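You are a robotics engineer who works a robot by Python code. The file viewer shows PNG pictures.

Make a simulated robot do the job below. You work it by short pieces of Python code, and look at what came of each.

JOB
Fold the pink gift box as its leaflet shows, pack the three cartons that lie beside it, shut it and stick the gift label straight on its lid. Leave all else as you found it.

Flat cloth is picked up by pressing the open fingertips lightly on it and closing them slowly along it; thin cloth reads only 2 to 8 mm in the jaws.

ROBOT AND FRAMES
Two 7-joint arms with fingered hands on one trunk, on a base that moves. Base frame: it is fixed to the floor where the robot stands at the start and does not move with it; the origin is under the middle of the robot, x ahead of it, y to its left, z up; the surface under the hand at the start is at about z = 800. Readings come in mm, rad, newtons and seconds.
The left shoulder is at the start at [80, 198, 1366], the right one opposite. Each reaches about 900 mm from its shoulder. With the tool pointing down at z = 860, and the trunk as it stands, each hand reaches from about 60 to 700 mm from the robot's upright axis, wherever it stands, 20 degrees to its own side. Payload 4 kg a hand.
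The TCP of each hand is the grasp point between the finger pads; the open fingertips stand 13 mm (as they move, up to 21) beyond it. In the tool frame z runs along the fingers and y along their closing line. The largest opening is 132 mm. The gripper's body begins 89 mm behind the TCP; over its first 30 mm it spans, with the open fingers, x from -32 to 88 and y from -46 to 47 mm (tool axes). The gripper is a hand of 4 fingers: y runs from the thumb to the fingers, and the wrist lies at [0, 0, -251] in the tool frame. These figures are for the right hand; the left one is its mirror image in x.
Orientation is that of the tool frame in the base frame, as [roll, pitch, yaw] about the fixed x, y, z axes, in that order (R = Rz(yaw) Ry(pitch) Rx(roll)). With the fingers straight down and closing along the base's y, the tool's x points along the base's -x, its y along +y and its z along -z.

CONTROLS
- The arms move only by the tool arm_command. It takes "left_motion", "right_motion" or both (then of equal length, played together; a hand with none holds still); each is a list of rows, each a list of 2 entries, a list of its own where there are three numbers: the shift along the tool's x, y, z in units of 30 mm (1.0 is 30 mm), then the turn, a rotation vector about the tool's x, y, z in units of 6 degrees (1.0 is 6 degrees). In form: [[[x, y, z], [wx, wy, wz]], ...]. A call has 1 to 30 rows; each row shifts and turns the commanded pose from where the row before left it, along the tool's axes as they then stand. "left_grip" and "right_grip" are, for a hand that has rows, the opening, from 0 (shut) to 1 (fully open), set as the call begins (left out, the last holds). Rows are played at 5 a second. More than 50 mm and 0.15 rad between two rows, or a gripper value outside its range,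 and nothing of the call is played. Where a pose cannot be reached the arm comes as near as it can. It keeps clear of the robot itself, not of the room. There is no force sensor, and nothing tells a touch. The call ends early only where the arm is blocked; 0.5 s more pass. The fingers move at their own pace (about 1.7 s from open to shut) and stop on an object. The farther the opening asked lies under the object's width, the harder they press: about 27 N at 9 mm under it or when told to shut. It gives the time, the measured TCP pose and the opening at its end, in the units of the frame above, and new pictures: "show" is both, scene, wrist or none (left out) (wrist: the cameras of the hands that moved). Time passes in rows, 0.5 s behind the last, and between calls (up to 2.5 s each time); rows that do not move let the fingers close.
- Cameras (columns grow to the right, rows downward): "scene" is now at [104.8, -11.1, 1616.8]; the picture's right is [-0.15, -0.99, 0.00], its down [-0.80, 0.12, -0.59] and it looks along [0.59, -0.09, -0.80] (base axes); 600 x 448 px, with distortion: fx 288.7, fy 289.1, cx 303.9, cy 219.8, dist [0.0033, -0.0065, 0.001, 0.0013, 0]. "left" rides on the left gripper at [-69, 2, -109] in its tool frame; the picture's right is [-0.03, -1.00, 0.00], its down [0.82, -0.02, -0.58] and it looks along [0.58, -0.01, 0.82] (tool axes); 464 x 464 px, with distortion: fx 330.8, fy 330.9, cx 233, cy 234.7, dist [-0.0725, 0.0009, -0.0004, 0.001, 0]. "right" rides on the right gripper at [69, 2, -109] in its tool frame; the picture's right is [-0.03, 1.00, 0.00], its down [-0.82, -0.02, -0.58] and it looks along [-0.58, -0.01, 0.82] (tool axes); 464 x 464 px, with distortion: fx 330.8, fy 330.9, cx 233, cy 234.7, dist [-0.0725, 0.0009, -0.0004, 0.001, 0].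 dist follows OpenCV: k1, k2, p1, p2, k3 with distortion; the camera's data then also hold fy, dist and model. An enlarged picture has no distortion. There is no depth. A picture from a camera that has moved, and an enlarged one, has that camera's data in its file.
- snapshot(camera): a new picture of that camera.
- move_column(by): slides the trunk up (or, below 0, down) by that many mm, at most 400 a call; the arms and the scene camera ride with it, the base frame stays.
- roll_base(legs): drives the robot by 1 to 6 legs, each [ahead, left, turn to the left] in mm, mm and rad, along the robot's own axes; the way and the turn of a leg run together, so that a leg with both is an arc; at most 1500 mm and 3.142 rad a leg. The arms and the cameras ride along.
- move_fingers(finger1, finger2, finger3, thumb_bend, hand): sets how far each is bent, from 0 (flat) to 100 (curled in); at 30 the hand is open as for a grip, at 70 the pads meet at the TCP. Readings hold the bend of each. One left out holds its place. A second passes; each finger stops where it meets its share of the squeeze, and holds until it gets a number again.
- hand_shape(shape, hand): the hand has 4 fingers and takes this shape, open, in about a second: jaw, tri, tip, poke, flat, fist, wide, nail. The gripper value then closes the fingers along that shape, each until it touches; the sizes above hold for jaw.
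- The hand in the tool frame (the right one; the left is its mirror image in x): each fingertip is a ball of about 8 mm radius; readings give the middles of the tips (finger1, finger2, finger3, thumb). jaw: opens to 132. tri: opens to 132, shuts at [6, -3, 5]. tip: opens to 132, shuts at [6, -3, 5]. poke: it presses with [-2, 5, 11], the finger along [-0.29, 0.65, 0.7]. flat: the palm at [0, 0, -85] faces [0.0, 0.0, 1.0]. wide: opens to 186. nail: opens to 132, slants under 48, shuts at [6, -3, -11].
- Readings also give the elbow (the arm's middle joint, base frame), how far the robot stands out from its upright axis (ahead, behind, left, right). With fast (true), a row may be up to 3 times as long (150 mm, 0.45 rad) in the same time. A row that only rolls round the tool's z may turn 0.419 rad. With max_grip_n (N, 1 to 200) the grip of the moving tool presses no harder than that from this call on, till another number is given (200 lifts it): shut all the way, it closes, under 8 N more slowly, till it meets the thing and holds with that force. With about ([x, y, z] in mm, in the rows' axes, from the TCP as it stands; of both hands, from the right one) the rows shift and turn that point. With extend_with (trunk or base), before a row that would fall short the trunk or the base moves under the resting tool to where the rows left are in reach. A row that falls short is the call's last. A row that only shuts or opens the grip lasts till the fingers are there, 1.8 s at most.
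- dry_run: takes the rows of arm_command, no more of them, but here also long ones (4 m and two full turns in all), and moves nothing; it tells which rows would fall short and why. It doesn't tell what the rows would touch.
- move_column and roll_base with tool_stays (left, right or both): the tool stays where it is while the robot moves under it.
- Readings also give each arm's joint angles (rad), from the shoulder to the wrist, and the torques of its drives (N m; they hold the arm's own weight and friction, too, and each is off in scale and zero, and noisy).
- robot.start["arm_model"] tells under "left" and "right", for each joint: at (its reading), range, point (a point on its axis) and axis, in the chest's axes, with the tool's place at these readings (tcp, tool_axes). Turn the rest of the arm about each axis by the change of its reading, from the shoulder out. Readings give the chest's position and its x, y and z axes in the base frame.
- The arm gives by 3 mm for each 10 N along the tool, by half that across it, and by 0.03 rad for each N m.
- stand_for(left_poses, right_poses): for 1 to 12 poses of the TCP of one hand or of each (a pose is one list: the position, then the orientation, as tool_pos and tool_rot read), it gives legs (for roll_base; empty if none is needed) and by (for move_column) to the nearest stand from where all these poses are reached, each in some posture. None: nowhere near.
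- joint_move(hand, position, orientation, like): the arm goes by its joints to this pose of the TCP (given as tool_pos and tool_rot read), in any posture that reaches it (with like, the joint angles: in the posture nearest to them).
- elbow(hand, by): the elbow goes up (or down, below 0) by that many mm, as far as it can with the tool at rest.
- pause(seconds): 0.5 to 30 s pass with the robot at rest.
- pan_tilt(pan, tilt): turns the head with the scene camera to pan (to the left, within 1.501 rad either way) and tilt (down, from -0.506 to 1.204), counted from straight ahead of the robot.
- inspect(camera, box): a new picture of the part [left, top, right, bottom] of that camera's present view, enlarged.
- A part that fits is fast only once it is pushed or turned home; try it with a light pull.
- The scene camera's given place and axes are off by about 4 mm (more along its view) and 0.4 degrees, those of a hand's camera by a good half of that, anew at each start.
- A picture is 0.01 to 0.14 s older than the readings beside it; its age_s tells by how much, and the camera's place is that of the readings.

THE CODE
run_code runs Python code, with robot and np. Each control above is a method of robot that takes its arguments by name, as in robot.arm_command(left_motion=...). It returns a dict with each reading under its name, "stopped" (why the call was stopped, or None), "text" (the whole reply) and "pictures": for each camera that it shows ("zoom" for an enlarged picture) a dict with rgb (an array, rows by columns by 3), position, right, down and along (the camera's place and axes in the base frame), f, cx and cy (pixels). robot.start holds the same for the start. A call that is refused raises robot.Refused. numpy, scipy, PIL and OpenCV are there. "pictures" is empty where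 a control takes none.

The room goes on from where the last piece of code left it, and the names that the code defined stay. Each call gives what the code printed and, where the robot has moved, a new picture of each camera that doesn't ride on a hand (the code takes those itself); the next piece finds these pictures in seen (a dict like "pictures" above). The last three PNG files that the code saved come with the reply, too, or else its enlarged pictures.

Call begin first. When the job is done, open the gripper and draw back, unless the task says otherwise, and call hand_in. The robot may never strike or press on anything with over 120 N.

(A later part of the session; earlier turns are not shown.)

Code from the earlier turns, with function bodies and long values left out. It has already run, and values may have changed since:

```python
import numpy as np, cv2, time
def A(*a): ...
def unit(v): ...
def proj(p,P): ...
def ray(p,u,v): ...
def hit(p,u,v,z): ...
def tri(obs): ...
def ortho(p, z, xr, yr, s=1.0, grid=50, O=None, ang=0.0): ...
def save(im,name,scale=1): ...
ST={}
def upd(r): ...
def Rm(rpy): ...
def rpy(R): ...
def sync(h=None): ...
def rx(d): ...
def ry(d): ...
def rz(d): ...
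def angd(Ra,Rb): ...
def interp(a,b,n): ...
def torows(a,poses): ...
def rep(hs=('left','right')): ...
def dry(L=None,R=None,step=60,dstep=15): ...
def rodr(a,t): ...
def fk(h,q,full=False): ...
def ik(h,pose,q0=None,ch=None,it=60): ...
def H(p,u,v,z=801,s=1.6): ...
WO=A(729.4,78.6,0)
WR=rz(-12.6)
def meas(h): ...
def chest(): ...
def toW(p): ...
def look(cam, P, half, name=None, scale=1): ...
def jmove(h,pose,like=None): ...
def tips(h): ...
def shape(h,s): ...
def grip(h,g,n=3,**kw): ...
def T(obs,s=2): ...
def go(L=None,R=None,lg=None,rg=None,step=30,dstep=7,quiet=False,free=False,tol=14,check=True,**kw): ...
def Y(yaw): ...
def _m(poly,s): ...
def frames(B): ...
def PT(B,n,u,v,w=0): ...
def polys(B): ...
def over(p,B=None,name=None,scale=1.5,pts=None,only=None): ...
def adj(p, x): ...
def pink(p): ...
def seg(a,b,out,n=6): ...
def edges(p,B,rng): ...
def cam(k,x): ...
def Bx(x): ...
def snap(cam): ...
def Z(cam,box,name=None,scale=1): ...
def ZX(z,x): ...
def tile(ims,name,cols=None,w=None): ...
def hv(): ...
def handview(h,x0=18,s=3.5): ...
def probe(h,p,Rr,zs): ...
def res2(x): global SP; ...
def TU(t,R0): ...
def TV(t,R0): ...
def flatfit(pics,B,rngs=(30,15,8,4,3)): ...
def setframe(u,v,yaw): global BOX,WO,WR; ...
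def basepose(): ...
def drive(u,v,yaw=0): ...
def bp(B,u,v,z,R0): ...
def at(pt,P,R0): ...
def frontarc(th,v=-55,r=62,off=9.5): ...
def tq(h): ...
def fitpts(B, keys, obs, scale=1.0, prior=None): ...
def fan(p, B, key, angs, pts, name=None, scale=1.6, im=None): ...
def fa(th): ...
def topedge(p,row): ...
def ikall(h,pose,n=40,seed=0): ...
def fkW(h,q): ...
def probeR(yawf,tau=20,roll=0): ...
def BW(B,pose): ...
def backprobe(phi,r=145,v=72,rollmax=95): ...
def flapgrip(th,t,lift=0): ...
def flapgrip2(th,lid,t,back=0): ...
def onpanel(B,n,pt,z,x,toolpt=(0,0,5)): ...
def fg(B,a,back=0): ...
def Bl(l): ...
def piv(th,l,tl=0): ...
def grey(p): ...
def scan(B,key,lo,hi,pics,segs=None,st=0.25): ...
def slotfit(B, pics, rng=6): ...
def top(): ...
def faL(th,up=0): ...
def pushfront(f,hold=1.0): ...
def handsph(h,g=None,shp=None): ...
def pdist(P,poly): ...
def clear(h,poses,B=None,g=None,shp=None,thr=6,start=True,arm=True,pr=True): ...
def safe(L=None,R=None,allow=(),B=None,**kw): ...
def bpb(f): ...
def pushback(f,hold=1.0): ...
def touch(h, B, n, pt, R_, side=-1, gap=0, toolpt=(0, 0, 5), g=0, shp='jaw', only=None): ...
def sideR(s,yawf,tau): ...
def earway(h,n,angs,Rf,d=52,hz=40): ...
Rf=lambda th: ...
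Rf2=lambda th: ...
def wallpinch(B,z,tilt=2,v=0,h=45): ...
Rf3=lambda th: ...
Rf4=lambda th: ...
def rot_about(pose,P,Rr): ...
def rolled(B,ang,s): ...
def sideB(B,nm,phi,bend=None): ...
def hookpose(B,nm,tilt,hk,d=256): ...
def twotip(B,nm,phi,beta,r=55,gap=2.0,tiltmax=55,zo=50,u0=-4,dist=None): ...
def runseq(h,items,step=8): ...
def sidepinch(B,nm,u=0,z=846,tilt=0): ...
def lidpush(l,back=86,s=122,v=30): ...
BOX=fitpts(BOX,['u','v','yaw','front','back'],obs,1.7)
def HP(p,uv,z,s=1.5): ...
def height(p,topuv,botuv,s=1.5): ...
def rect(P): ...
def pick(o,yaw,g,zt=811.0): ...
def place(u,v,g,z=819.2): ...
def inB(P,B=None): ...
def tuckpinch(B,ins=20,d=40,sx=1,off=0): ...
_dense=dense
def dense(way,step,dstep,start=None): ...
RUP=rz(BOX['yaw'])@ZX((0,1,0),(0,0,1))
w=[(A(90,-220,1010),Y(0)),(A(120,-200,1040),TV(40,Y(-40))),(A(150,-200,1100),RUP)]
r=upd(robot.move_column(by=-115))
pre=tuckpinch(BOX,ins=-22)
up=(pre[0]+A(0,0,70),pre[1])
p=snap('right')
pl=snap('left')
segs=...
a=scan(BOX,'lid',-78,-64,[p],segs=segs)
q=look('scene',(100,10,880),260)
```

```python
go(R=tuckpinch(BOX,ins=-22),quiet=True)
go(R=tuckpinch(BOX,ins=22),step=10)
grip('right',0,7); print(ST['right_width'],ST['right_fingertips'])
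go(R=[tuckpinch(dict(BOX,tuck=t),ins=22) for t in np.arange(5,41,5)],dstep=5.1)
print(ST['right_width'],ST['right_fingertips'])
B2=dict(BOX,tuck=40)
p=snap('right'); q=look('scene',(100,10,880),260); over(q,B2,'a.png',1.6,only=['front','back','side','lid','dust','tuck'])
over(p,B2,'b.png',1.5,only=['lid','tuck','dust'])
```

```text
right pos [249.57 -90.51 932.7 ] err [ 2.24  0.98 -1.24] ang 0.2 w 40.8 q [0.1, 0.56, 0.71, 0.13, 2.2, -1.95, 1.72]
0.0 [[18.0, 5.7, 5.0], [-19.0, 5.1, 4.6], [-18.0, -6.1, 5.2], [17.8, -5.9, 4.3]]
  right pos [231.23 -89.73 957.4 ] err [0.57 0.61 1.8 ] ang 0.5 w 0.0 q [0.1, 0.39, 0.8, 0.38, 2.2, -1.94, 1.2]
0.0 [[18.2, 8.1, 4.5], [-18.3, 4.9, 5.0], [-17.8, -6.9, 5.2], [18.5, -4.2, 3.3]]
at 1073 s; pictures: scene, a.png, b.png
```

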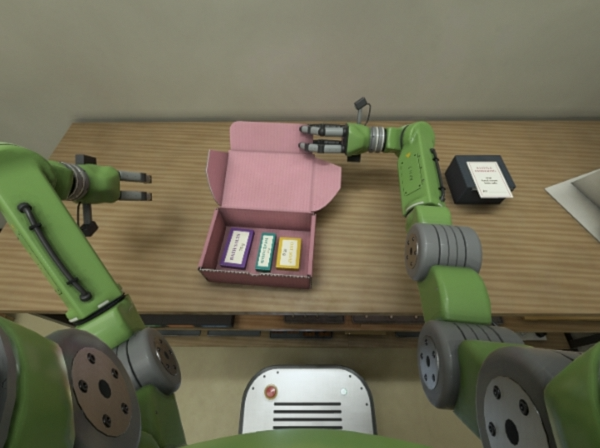

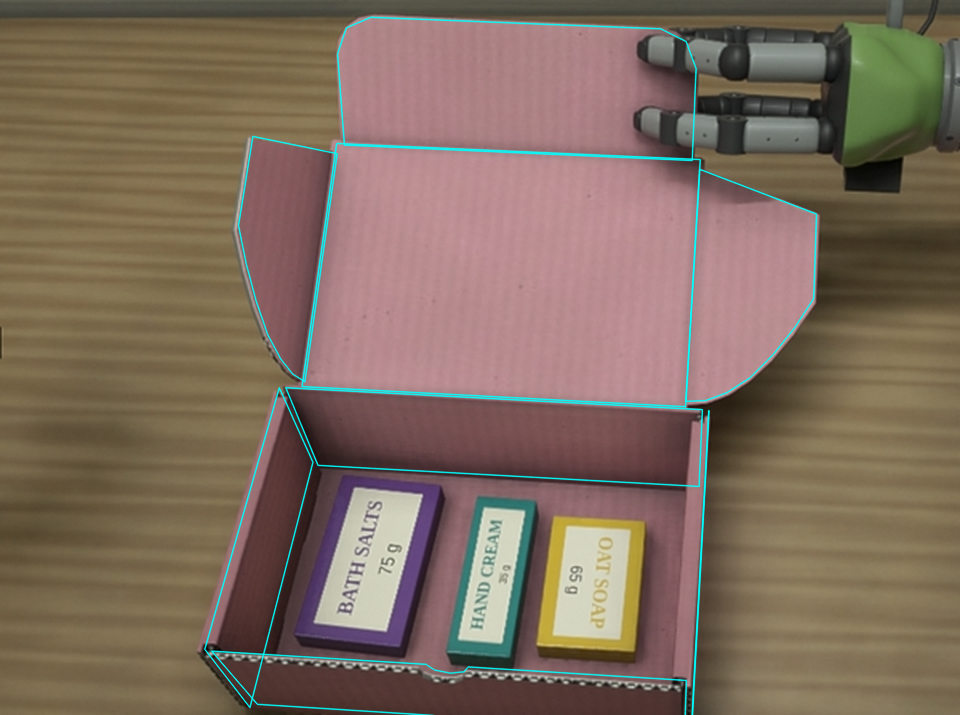

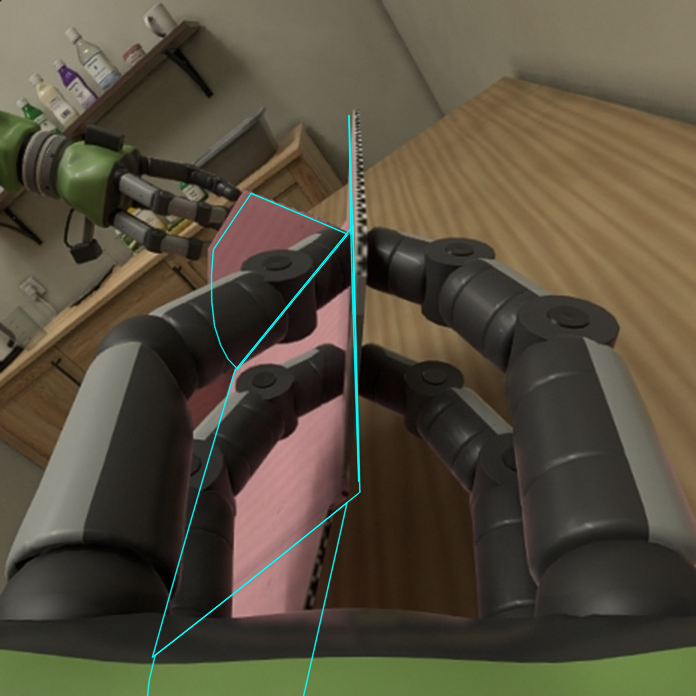

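```python
go(R=[tuckpinch(dict(BOX,tuck=t),ins=22) for t in np.arange(45,101,5)],dstep=5.1)
print(ST['right_width'],ST['right_fingertips'])
B2=dict(BOX,tuck=95)
p=snap('right'); q=look('scene',(100,10,880),260); over(q,B2,'a.png',1.6,only=['front','back','side','lid','dust','tuck'])
over(p,B2,'b.png',1.5,only=['lid','tuck','dust'])
scan(BOX,'tuck',80,110,[q])
go(R=[tuckpinch(dict(BOX,tuck=t),ins=22) for t in np.arange(95,64,-5)],dstep=5.1)
print(ST['right_fingertips'])
```

```text
right pos [191.58 -86.32 958.8 ] err [0.79 1.25 1.56] ang 0.4 w 0.0 q [0.1, 0.18, 0.8, 0.74, 2.2, -1.94, 0.3]
0.0 [[18.2, 8.1, 4.5], [-18.3, 4.9, 5.0], [-17.8, -6.9, 5.2], [18.0, -3.8, 3.9]]
tuck 97.9 score 0.75 median 0.04
  right pos [214.37 -88.05 962.1 ] err [-0.05  1.16  0.62] ang 0.3 w 0.0 q [0.1, 0.29, 0.81, 0.56, 2.21, -1.95, 0.84]
[[18.3, 7.2, 4.1], [-17.7, 6.4, 5.5], [-17.8, -6.9, 5.2], [18.0, -5.3, 4.1]]
at 1077 s; pictures: scene, a.png, b.png
```

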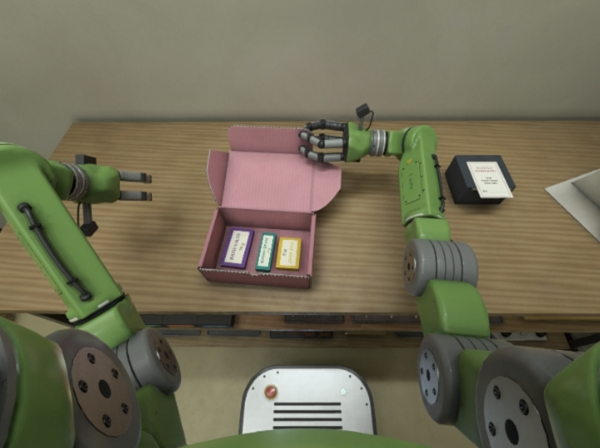

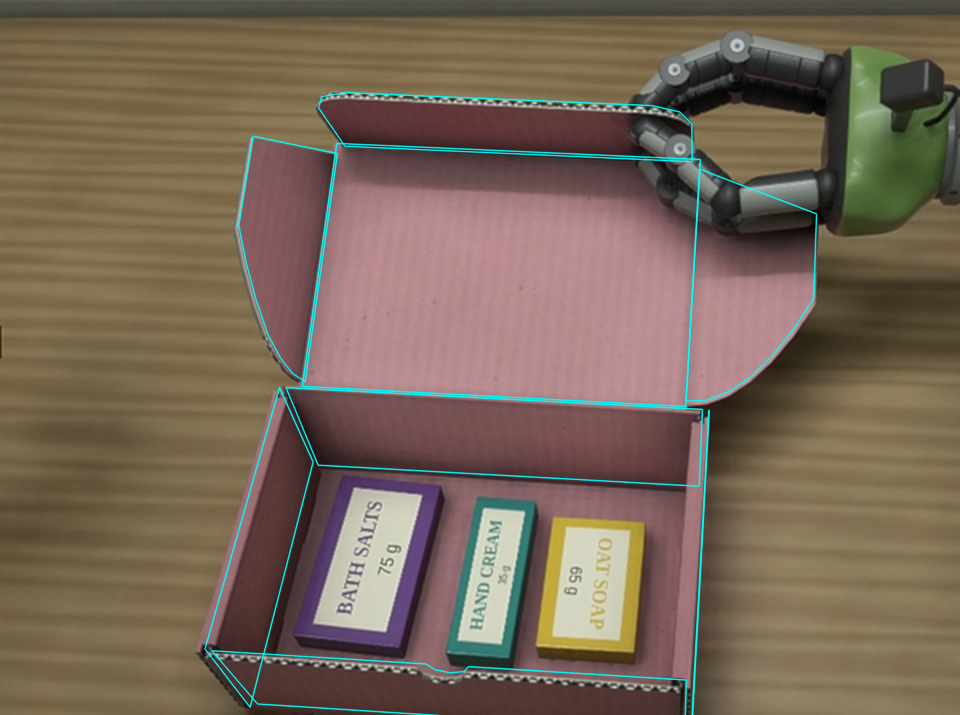

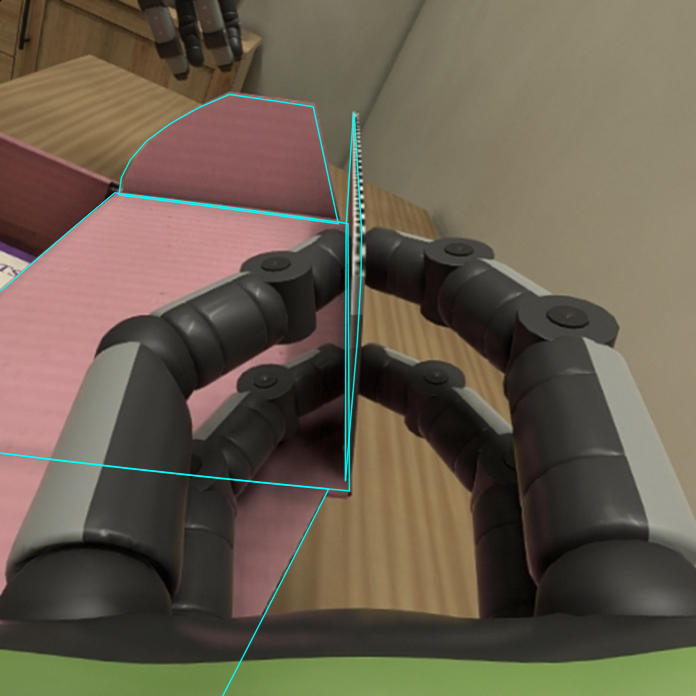

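```python
grip('right',0.25,4)
B2=dict(BOX,tuck=65)
go(R=tuckpinch(B2,ins=-25),step=10,quiet=True)
p=snap('right'); q=look('scene',(100,10,880),260)
BOX['tuck']=scan(BOX,'tuck',45,85,[q]); scan(BOX,'tuck',45,85,[p],segs=segs[:3])
over(q,BOX,'a.png',1.6,only=['front','back','side','lid','dust','tuck'])
over(p,BOX,'b.png',1.5,only=['lid','tuck','dust'])
```

```text
tuck 62.4 score 0.50 median 0.19
tuck 61.9 score 0.35 median 0.17
at 1081 s; pictures: scene, a.png, b.png
```

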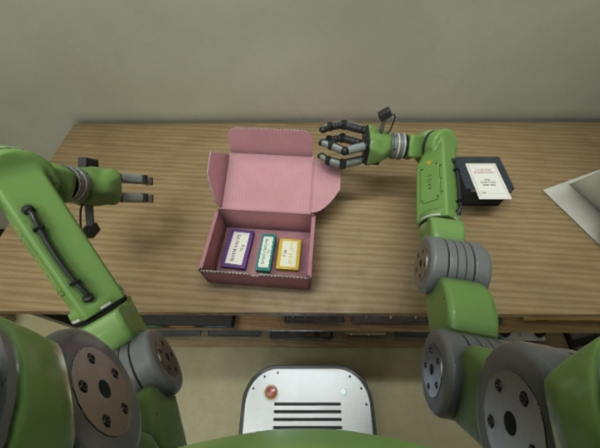

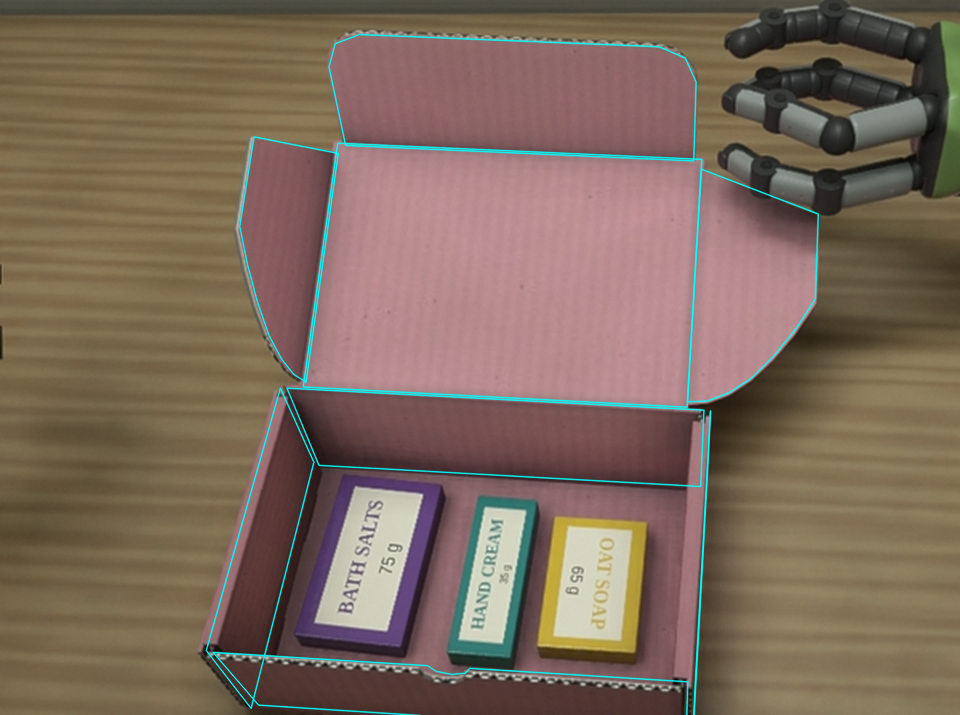

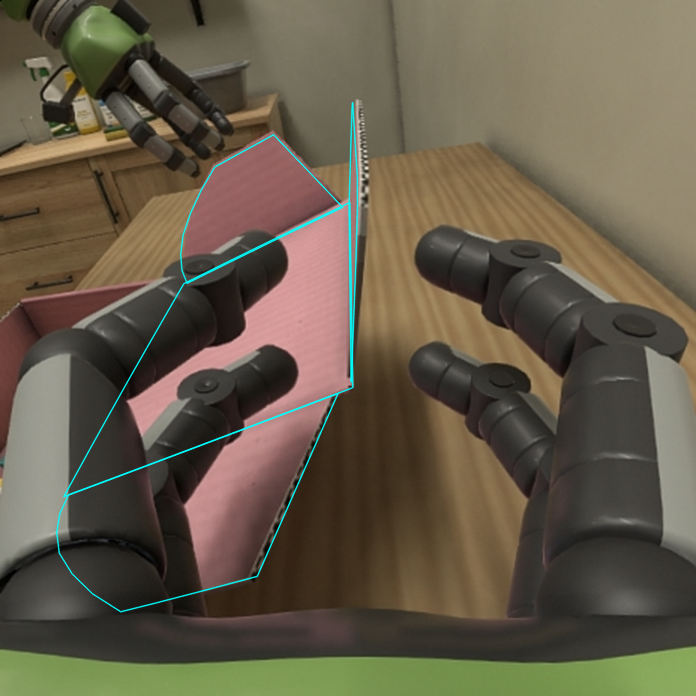

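```python
go(R=tuckpinch(BOX,ins=-45),quiet=True)
r=upd(robot.move_column(by=125)); print(r['stopped']); sync(); rep(); print(chest()[0])
def dustpinch(B,nm,ha,w=52,s=88,back=0):
    # ha: angle of the hand (like the flap's), camera towards the hinge
    sg=1 if nm=='L' else -1; k='dust'+nm
    Rr,t=frames(B)[k]; Rh=frames(dict(B,**{k:ha}))[k][0]
    R_=Rh@ZX((0,-sg,0),(sg,0,0))
    P=Rr@A(151+s,sg*(103.5+w),-1.2)+t
    return (P-R_@A(0,0,5+back),R_)
def hap(a): return 18+a*(97-18)/120.
for a in(0,30,60,90,120):
    B2=dict(BOX,dustR=a); ps=dustpinch(B2,'R',hap(a)); q,e=ik('right',ps,[-0.3,-0.1,1.0,0.6,1.5,-2,-0.8]); print(a,ps[0],round(e,3),q)
    clear('right',[ps],[B2],g=0,thr=15,arm=False)
def presspose(h,u,v,ztop,tilt=25):
    R_=TV(-tilt,Y(180)) if h=='left' else TV(tilt,Y(0))
    S,N=handsph(h,0,'jaw'); low=((S[:,:3]@R_.T)[:,2]-S[:,3]); j=low.argmin(); c=R_@A(0,S[j,1],S[j,2])
    return BW(BOX,(A(u-c[0],v-c[1],ztop-low[j]),R_))
PL=presspose('left',18,-6,817.5); print(PL[0]); print(ik('left',PL)); clear('left',[PL],[BOX],g=0,thr=25)
```

```text
None
  left pos [  90.3   290.98 1068.9 ] err [0. 0. 0.] ang 0.0 w 51.7 q [0.6, -0.63, 1.62, 1.24, 1.04, -2.09, -1.32]
  right pos [ 214.31 -155.27 1086.3 ] err [0. 0. 0.] ang 0.0 w 33.1 q [0.22, 0.34, 0.79, 0.46, 2.31, -2.13, 0.92]
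[-401.04  -91.75 1315.8 ]
0 [ 149.38 -163.14  905.53] 0.0 [ 0.25  0.    0.83  0.58  1.9  -1.96 -1.43]
clear right {'dustR': (-1.6, 'tip1', '1/1')}
30 [ 141.45 -154.91  931.74] 0.0 [ 0.15 -0.29  1.13  0.88  1.52 -1.86 -1.16]
clear right {'dustR': (-1.3, 'tip3', '1/1')}
60 [ 136.62 -134.3   951.01] 0.0 [-0.06 -0.41  1.29  1.04  1.11 -1.86 -0.85]
clear right {'dustR': (-1.2, 'tip0', '1/1')}
90 [ 136.15 -106.64  958.36] 0.0 [-0.33 -0.32  1.34  0.97  0.74 -1.98 -0.53]
clear right {'dustR': (-1.4, 'tip3', '1/1')}
120 [140.16 -79.11 951.91] 0.001 [-0.56 -0.06  1.26  0.72  0.45 -2.14 -0.25]
clear right {'dustR': (-1.8, 'tip0', '1/1')}
[ 17.48  -4.52 833.41]
(array([-0.01, -0.65,  1.41,  0.84,  1.09, -1.99, -0.95]), 6.613216958085726e-05)
clear left {'floor': (15.3, 'tip2', '1/1'), 'table': (17.8, 'tip2', '1/1')}
at 1084 s; pictures: scene
```

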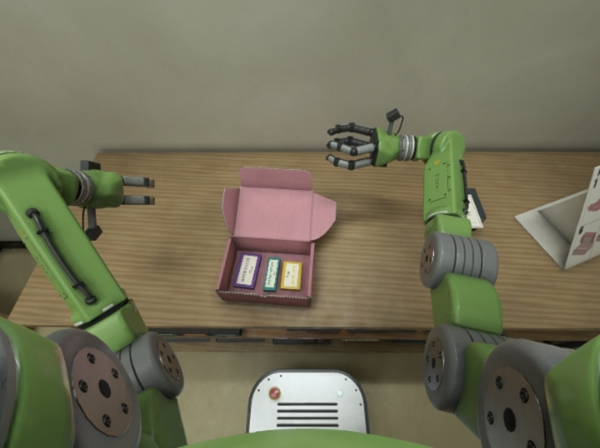

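```python
BOX['dustR']=0
pre=dustpinch(BOX,'R',hap(0),back=40)
safe(R=[(A(180,-200,1050),RUP),(pre[0]+A(0,0,70),pre[1])],L=[(A(30,200,1010),TV(-15,Y(180))),(PL[0]+A(0,50,125),PL[1])],lg=0,rg=0.3,quiet=True)
safe(R=pre,L=(PL[0]+A(0,8,20),PL[1]),step=14)
p=snap('right'); q=look('scene',(100,0,880),260)
over(q,BOX,'a.png',1.6,only=['front','back','side','lid','dust','tuck'])
over(p,BOX,'b.png',1.5,only=['lid','tuck','dust'])
```

```text
left hand would fall short: row 5, 6 (row 5: joint 3, 6 at its end (1 is at the shoulder); short by 9.0 mm and 0.052 rad; another posture of the arm reaches the last pose; with extend_with the robot looks for a place from which the rows are in reach)
Traceback (most recent call last):
  File "code153", line 3, in <module>
    safe(R=[(A(180,-200,1050),RUP),(pre[0]+A(0,0,70),pre[1])],L=[(A(30,200,1010),TV(-15,Y(180))),(PL[0]+A(0,50,125),PL[1])],lg=0,rg=0.3,quiet=True)
    ~~~~^^^^^^^^^^^^^^^^^^^^^^^^^^^^^^^^^^^^^^^^^^^^^^^^^^^^^^^^^^^^^^^^^^^^^^^^^^^^^^^^^^^^^^^^^^^^^^^^^^^^^^^^^^^^^^^^^^^^^^^^^^^^^^^^^^^^^^^^^^^
RuntimeError: dry run fails (22 rows)
at 1084 s; pictures: scene
```

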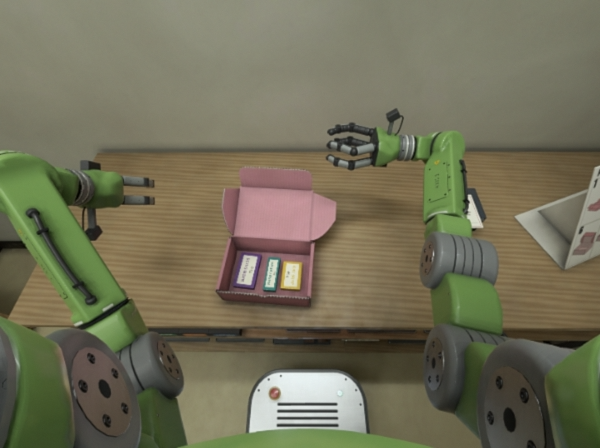

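```python
safe(R=[(A(180,-200,1050),RUP),(pre[0]+A(0,0,70),pre[1])],L=[(A(30,220,960),TU(15,TV(-15,Y(180)))),(PL[0]+A(0,40,100),PL[1])],lg=0,rg=0.3,quiet=True)
safe(R=pre,L=(PL[0]+A(0,8,20),PL[1]),step=14)
p=snap('right'); q=look('scene',(100,0,880),260)
over(q,BOX,'a.png',1.6,only=['front','back','side','lid','dust','tuck'])
over(p,BOX,'b.png',1.5,only=['lid','tuck','dust'])
```

```text
STOPPED: stopped in row 13 (left hand): the arm was blocked (arm near the robot's body); the commanded pose is now the measured one
  left pos [ 24.5  146.34 949.  ] err [  7.02 110.86  15.59] ang 11.5 w 0.0 q [0.37, -0.75, 1.64, 1.08, 1.35, -2.48, -0.88]
  right pos [ 163.61 -198.91 1027.1 ] err [20.66  1.93 39.81] ang 65.9 w 40.0 q [0.33, 0.21, 0.81, 0.6, 2.34, -2.38, 0.17]
Traceback (most recent call last):
  File "code154", line 1, in <module>
    safe(R=[(A(180,-200,1050),RUP),(pre[0]+A(0,0,70),pre[1])],L=[(A(30,220,960),TU(15,TV(-15,Y(180)))),(PL[0]+A(0,40,100),PL[1])],lg=0,rg=0.3,quiet=True)
    ~~~~^^^^^^^^^^^^^^^^^^^^^^^^^^^^^^^^^^^^^^^^^^^^^^^^^^^^^^^^^^^^^^^^^^^^^^^^^^^^^^^^^^^^^^^^^^^^^^^^^^^^^^^^^^^^^^^^^^^^^^^^^^^^^^^^^^^^^^^^^^^^^^^^^
RuntimeError: stopped
at 1087 s; pictures: scene
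```

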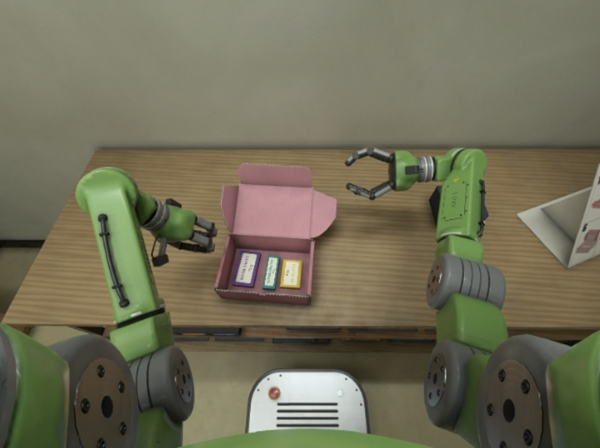

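```python
drive(-452,-65); rep()
safe(R=(pre[0]+A(0,0,70),pre[1]),quiet=True)
safe(L=(PL[0]+A(0,40,100),PL[1]),step=20)
safe(R=pre,L=(PL[0]+A(0,8,20),PL[1]),step=14)
p=snap('right'); q=look('scene',(100,0,880),260)
over(q,BOX,'a.png',1.6,only=['front','back','side','lid','dust','tuck'])
over(p,BOX,'b.png',1.5,only=['lid','tuck','dust'])
```

```text
stopped None
base [-450.1  -64.8    0.3]
  left pos [-21.38 174.48 949.9 ] err [0. 0. 0.] ang 0.0 w 0.0 q [0.37, -0.75, 1.64, 1.07, 1.36, -2.48, -0.88]
  right pos [ 118.9  -170.74 1026.1 ] err [0. 0. 0.] ang 0.0 w 40.0 q [0.33, 0.21, 0.81, 0.6, 2.34, -2.38, 0.17]
  left pos [ 18.51  36.33 932.4 ] err [ 1.02  0.85 -1.01] ang 0.2 w 0.0 q [0.02, -0.44, 1.49, 0.83, 1.38, -2.42, -0.6]
  left pos [ 16.26   4.96 854.4 ] err [-1.22  1.48  0.99] ang 0.2 w 0.0 q [-0.06, -0.38, 1.21, 0.9, 1.18, -2.13, -0.78]
  right pos [ 141.13 -202.64  918.6 ] err [-1.82 -1.81  1.31] ang 0.2 w 40.0 q [0.36, 0.35, 0.44, 0.68, 1.98, -2.13, -1.33]
at 1096 s; pictures: scene, a.png, b.png
```

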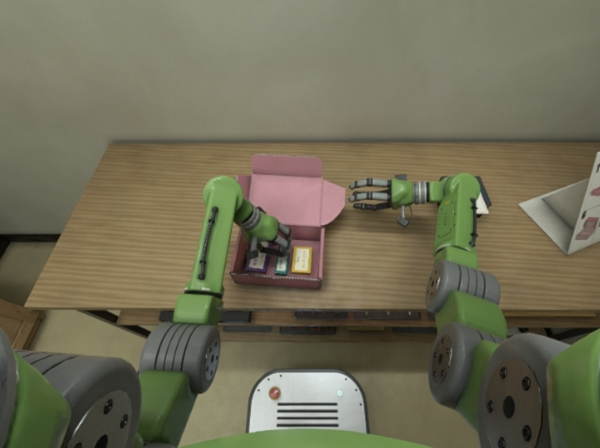

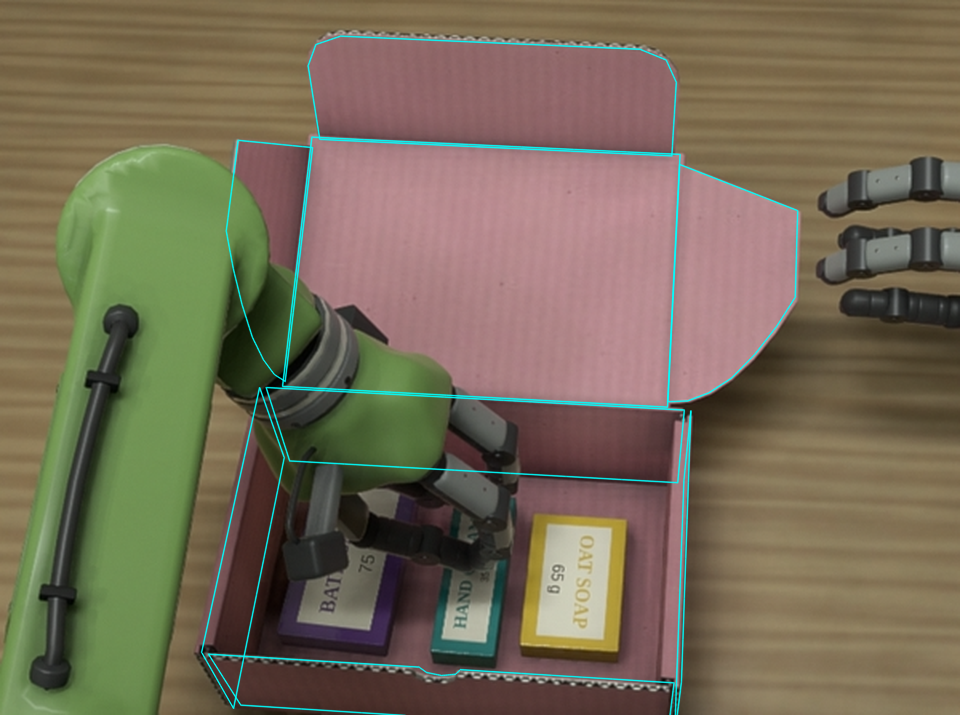

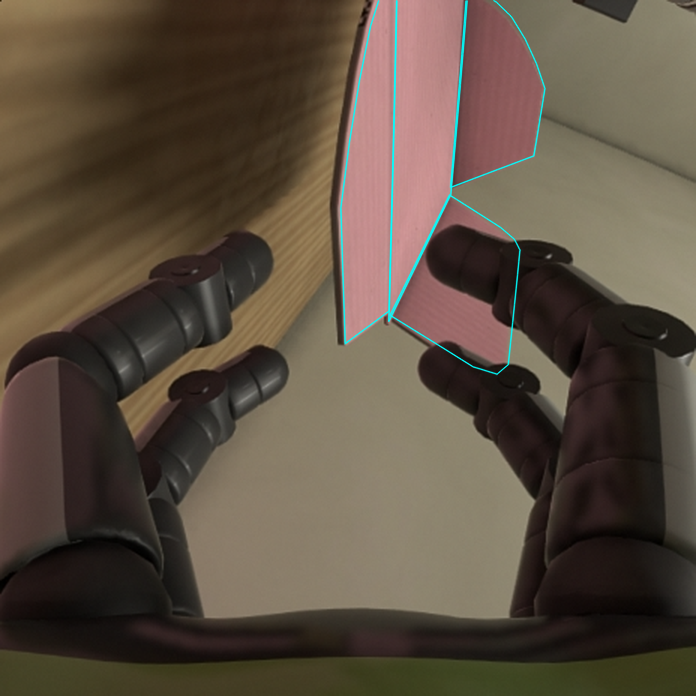

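```python
go(L=PL,step=6,quiet=True); go(L=(PL[0]-A(0,0,6),PL[1]),step=3); print(ST['left_fingertips'])
go(R=dustpinch(BOX,'R',hap(0)),step=10)
grip('right',0,7); print(ST['right_fingertips'])
def dpath(nm,a0,a1,st=5,**kw):
    n=int(np.ceil(abs(a1-a0)/st)); return [dustpinch(dict(BOX,**{'dust'+nm:a}),nm,hap(a),**kw) for a in np.linspace(a0,a1,n+1)[1:]]
go(R=dpath('R',0,50)); print(ST['right_fingertips'])
B2=dict(BOX,dustR=50)
p=snap('right'); q=look('scene',(100,0,880),260)
over(q,B2,'a.png',1.6,only=['front','back','side','lid','dust','tuck'])
over(p,B2,'b.png',1.5,only=['lid','tuck','dust'])
```

```text
left pos [ 18.    -3.05 833.2 ] err [0.51 1.46 5.79] ang 0.4 w 0.0 q [-0.08, -0.34, 1.14, 0.89, 1.13, -2.05, -0.83]
[[-17.7, 6.8, 5.1], [17.8, 7.0, 4.2], [18.4, -3.0, 3.5], [-20.3, -1.6, 3.2]]
  right pos [ 148.6  -163.22  905.8 ] err [-0.78 -0.08  0.27] ang 0.2 w 40.0 q [0.29, 0.35, 0.4, 0.68, 1.92, -2.01, -1.4]
[[16.9, 6.9, 3.9], [-17.6, 6.2, 4.3], [-18.6, -6.1, 4.8], [19.3, -5.6, 3.6]]
  right pos [ 136.44 -142.53  946.2 ] err [-1.34 -0.26  0.48] ang 0.8 w 1.0 q [0.08, -0.04, 0.81, 1.18, 1.34, -1.99, -0.88]
[[17.9, 5.7, 3.6], [-17.3, 7.2, 3.9], [-18.1, -4.7, 3.8], [19.3, -5.6, 3.6]]
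at 1105 s; pictures: scene, a.png, b.png
```

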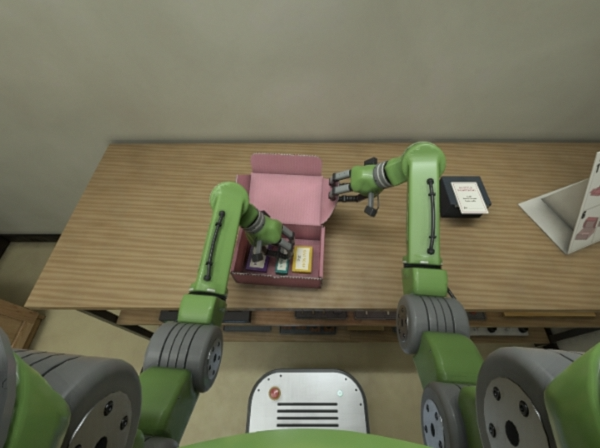

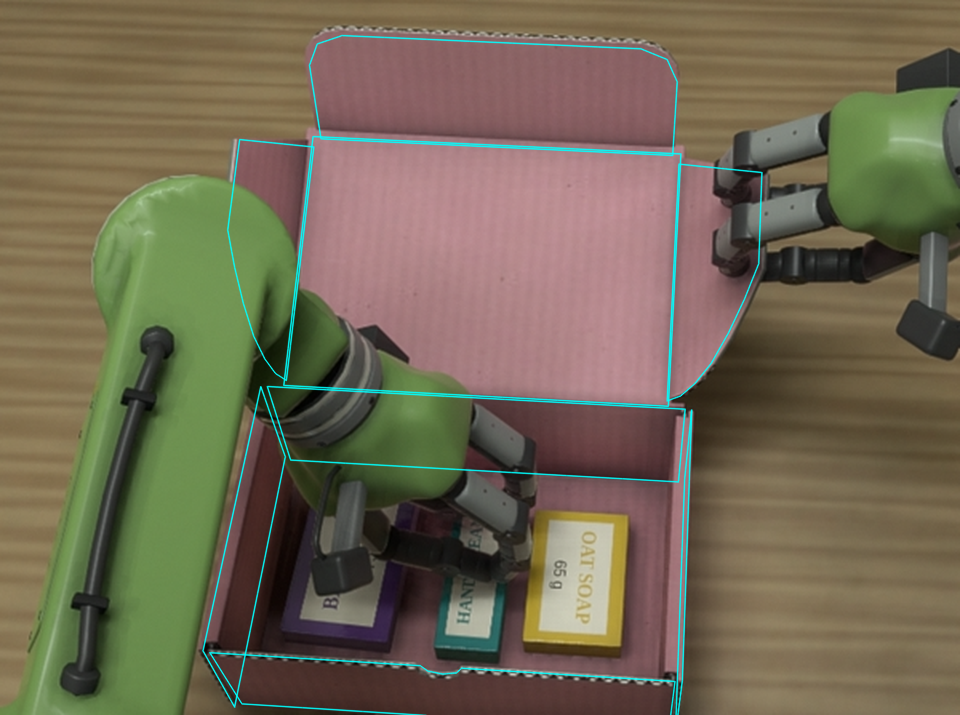

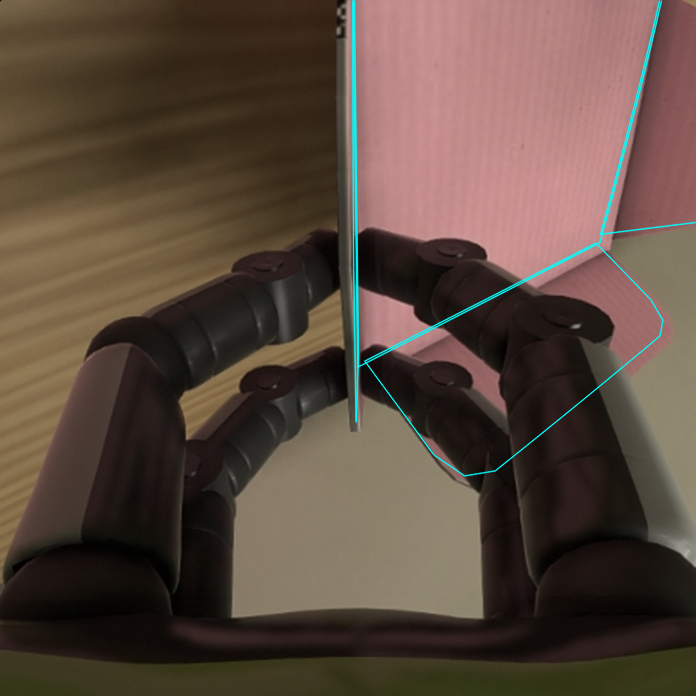

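```python
go(R=dpath('R',50,116)); print(ST['right_fingertips']); rep(['left'])
B2=dict(BOX,dustR=116)
p=snap('right'); q=look('scene',(100,0,880),260)
over(q,B2,'a.png',1.6,only=['front','back','side','lid','dust','tuck'])
over(p,B2,'b.png',1.5,only=['lid','tuck','dust'])
go(R=dpath('R',116,84)); grip('right',0.25,4)
ps=dustpinch(dict(BOX,dustR=84),'R',hap(84),back=45); go(R=ps,step=12,quiet=True)
p2=snap('right'); over(p2,dict(BOX,dustR=84),'c.png',1.5,only=['lid','tuck','dust'])
```

```text
right pos [140.09 -84.52 957.  ] err [ 0.7  -2.02  3.46] ang 0.9 w 1.1 q [-0.44, 0.14, 0.87, 1.02, 0.57, -2.24, -0.32]
[[17.8, 6.5, 5.0], [-17.4, 6.7, 5.2], [-17.8, -4.7, 3.2], [19.2, -4.0, 4.3]]
  left pos [ 19.48  -1.62 833.7 ] err [1.99 2.9  6.29] ang 0.3 w 0.0 q [-0.08, -0.35, 1.14, 0.89, 1.13, -2.05, -0.83]
  right pos [ 135.83 -110.99  957.9 ] err [-0.05  1.41 -0.09] ang 0.5 w 1.1 q [-0.18, -0.04, 0.93, 1.2, 0.93, -2.1, -0.58]
at 1113 s; pictures: scene, a.png, b.png, c.png
```

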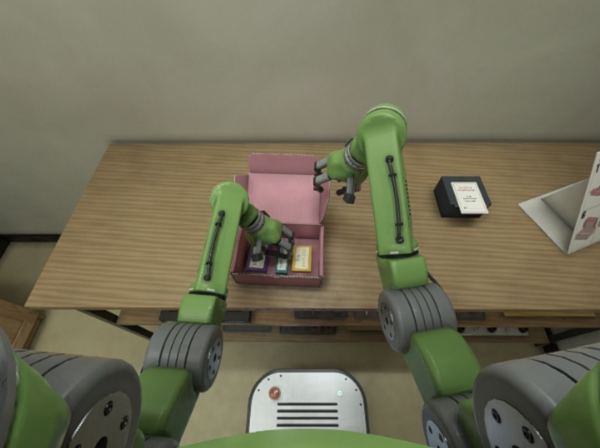

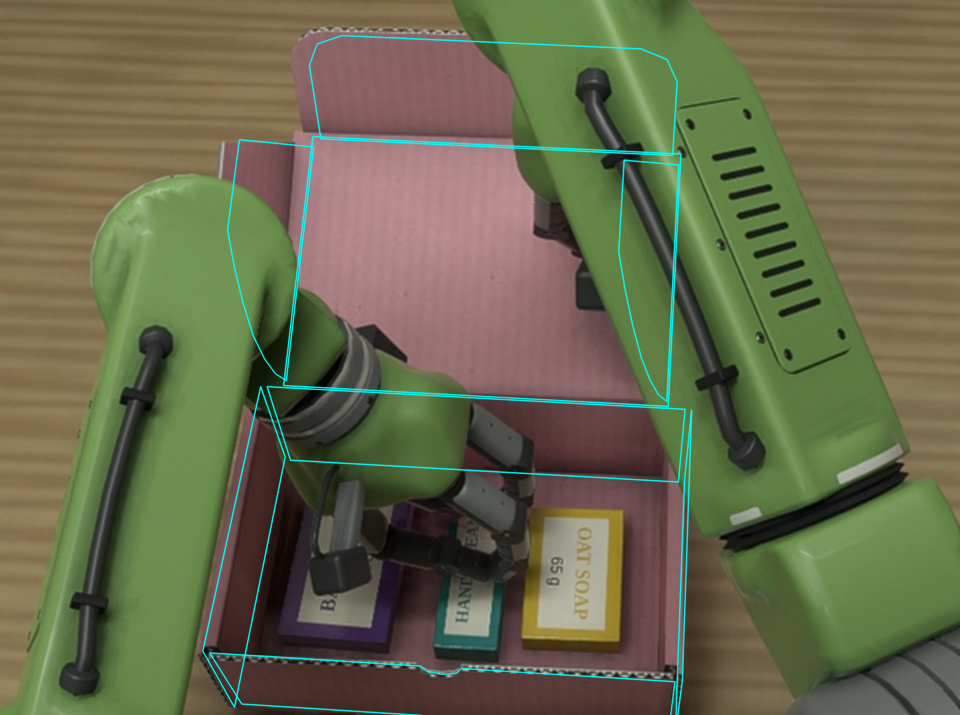

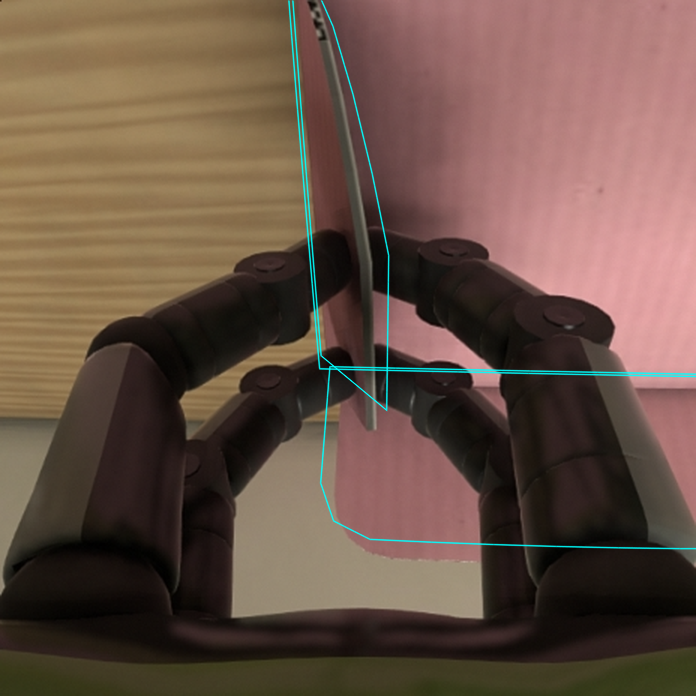

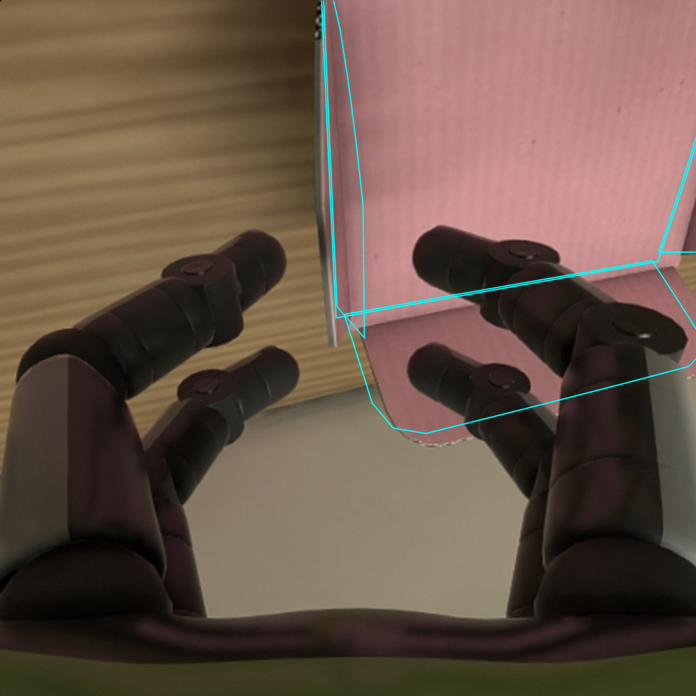

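```python
q=look('scene',(100,0,880),260); p=snap('right')
over(q,None,'a.png',2.0); over(p,None,'b.png',2.0)
```

```text
at 1113 s; pictures: a.png, b.png
```

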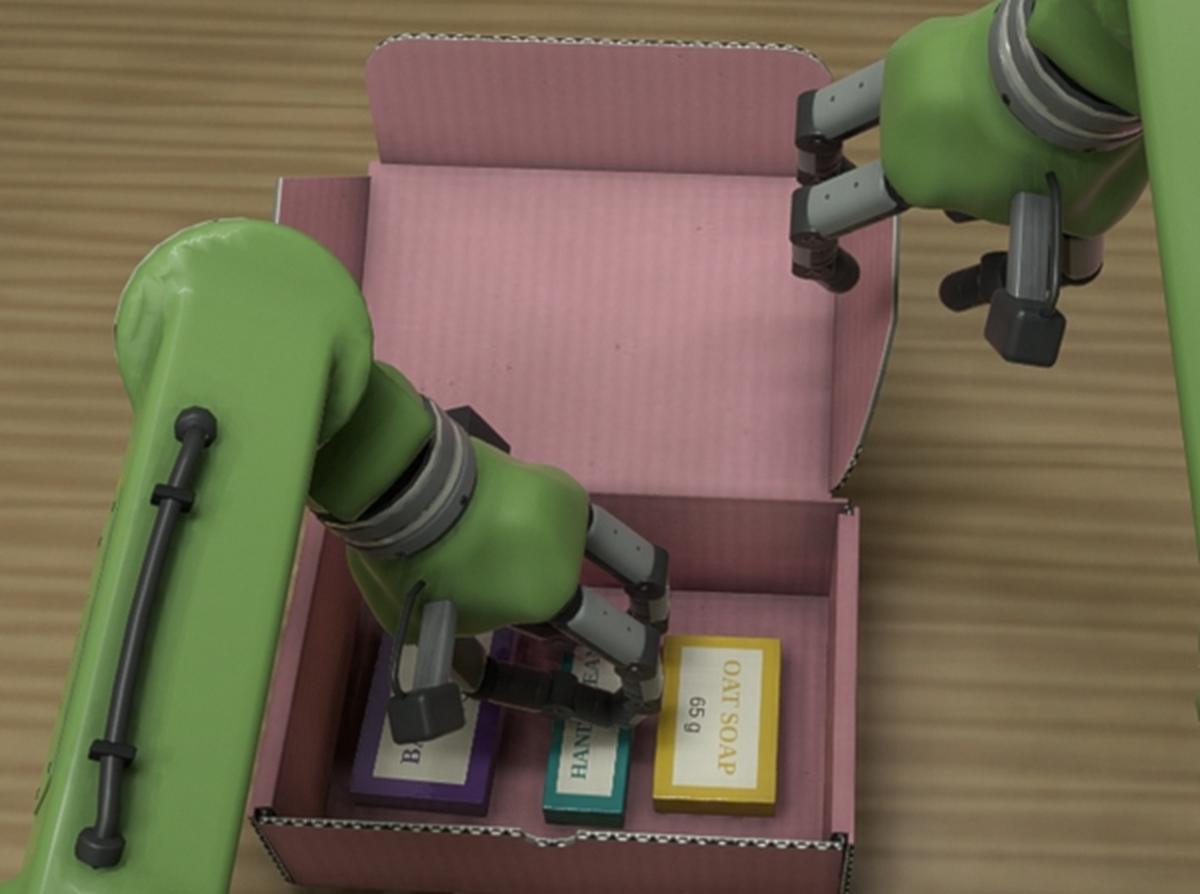

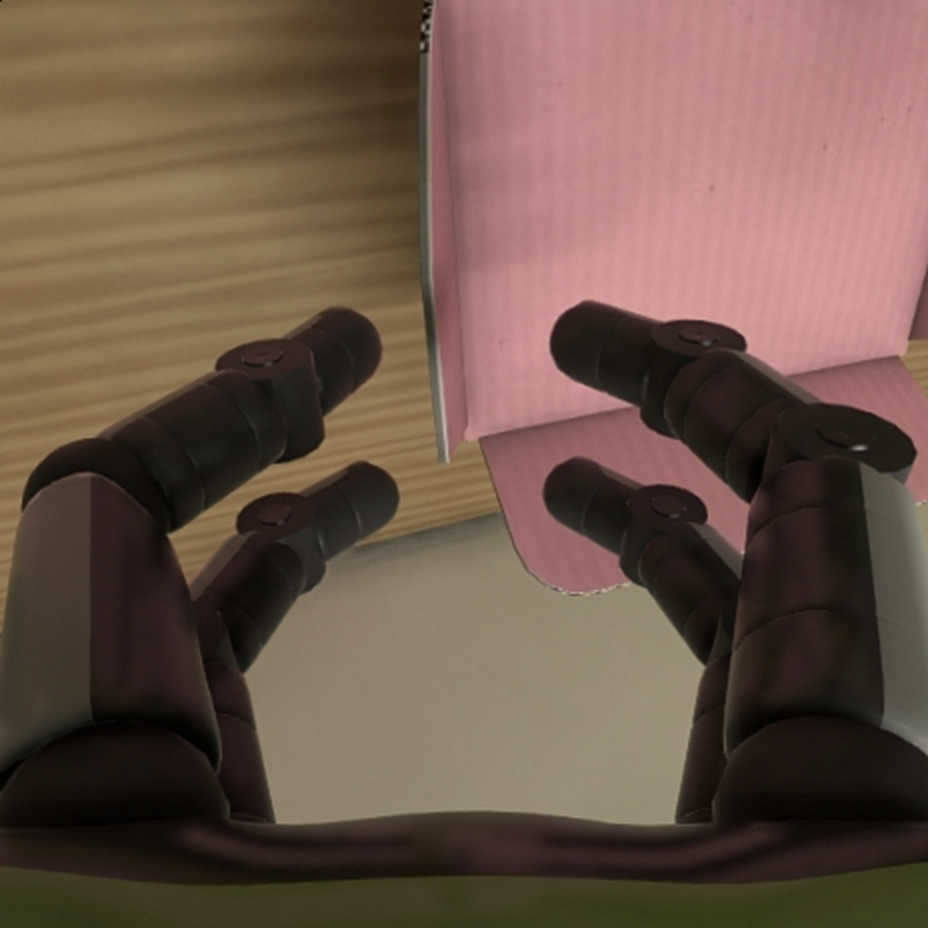

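```python
obs=[(q,'lid',(296,99),(380,164)),(q,'dustL',(266,169.5),(281,179)),(q,'back',(151,-112.5),(847,500)),(q,'front',(-151,112.5),(254,818)),(q,'front',(-151,-112.5),(846,843)),
 (p,'lid',(296,-99),(480,438)),(p,'lid',(296,99),(900,357)),(p,'dustR',(266,-169.5),(449,461)),(p,'dustR',(216,-169.5),(431,290))]
B3=fitpts(dict(BOX,dustR=72),['u','v','yaw','lid','dustL','dustR'],obs,2.0)
over(q,B3,'a.png',1.6,only=['front','back','side','lid','dust','tuck'])
over(p,B3,'b.png',1.5,only=['lid','tuck','dust'])
```

```text
{'u': 2.7, 'v': 9.9, 'yaw': -2.4, 'lid': -67.2, 'dustL': 69.9, 'dustR': 68.4} res [-0.1 -0.2 -0.1 -1.1 -0.4 -0.1  3.6 -0.7 -1.4 -2.6  2.  -1.  -1.8 -1.9 -0.4  1.2  0.2 -3.4]
at 1113 s; pictures: a.png, b.png
```

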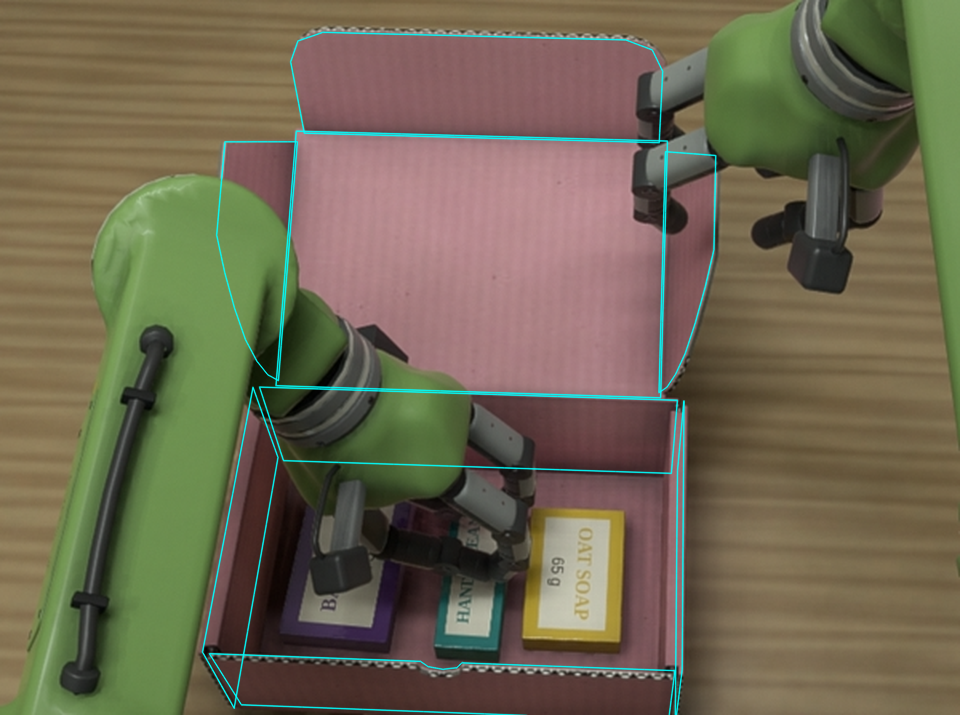

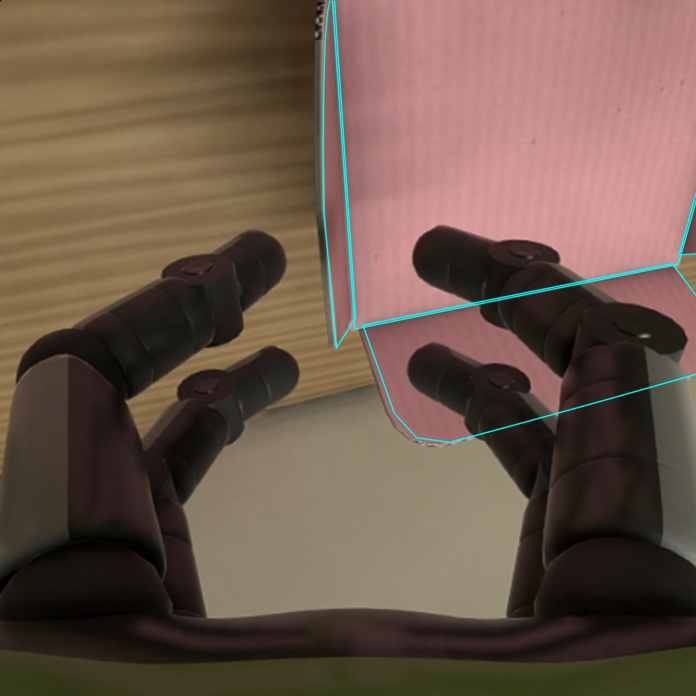

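```python
BOX.update({k:B3[k] for k in('u','v','yaw','lid','dustL','dustR')})
def hap(a): return 70+(a-68)*0.72
go(L=(PL[0]-A(0,0,8),PL[1]),quiet=True)
go(R=dustpinch(BOX,'R',hap(68.4),back=40),quiet=True)
go(R=dustpinch(BOX,'R',hap(68.4)),step=10,quiet=True)
grip('right',0,7,max_grip_n=12); print(ST['right_fingertips'])
go(R=dpath('R',68.4,122)); print(ST['right_fingertips']); rep(['left'])
B2=dict(BOX,dustR=120)
p=snap('right'); q=look('scene',(100,0,880),260)
over(q,B2,'a.png',1.6,only=['front','back','side','lid','dust','tuck'])
over(p,B2,'b.png',2,only=['lid','tuck','dust'])
go(R=dpath('R',122,88),quiet=True); grip('right',0.25,4)
ps=dustpinch(dict(BOX,dustR=88),'R',hap(88),back=45); go(R=ps,step=12,quiet=True)
p2=snap('right'); over(p2,dict(BOX,dustR=86),'c.png',2,only=['lid','tuck','dust'])
```

```text
[[18.1, 6.1, 5.3], [-18.1, 5.1, 4.9], [-18.6, -6.6, 4.1], [18.1, -6.6, 5.2]]
  right pos [141.53 -70.87 954.7 ] err [ 0.44 -0.33  0.18] ang 0.3 w 0.1 q [-0.57, 0.27, 0.8, 0.88, 0.33, -2.28, -0.22]
[[18.3, 7.2, 4.9], [-18.0, 5.9, 4.7], [-18.2, -6.7, 4.6], [18.1, -6.6, 5.2]]
  left pos [ 19.62  -1.99 833.2 ] err [2.14 2.53 7.79] ang 0.5 w 0.0 q [-0.08, -0.34, 1.14, 0.89, 1.13, -2.05, -0.83]
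at 1127 s; pictures: scene, a.png, b.png, c.png
```

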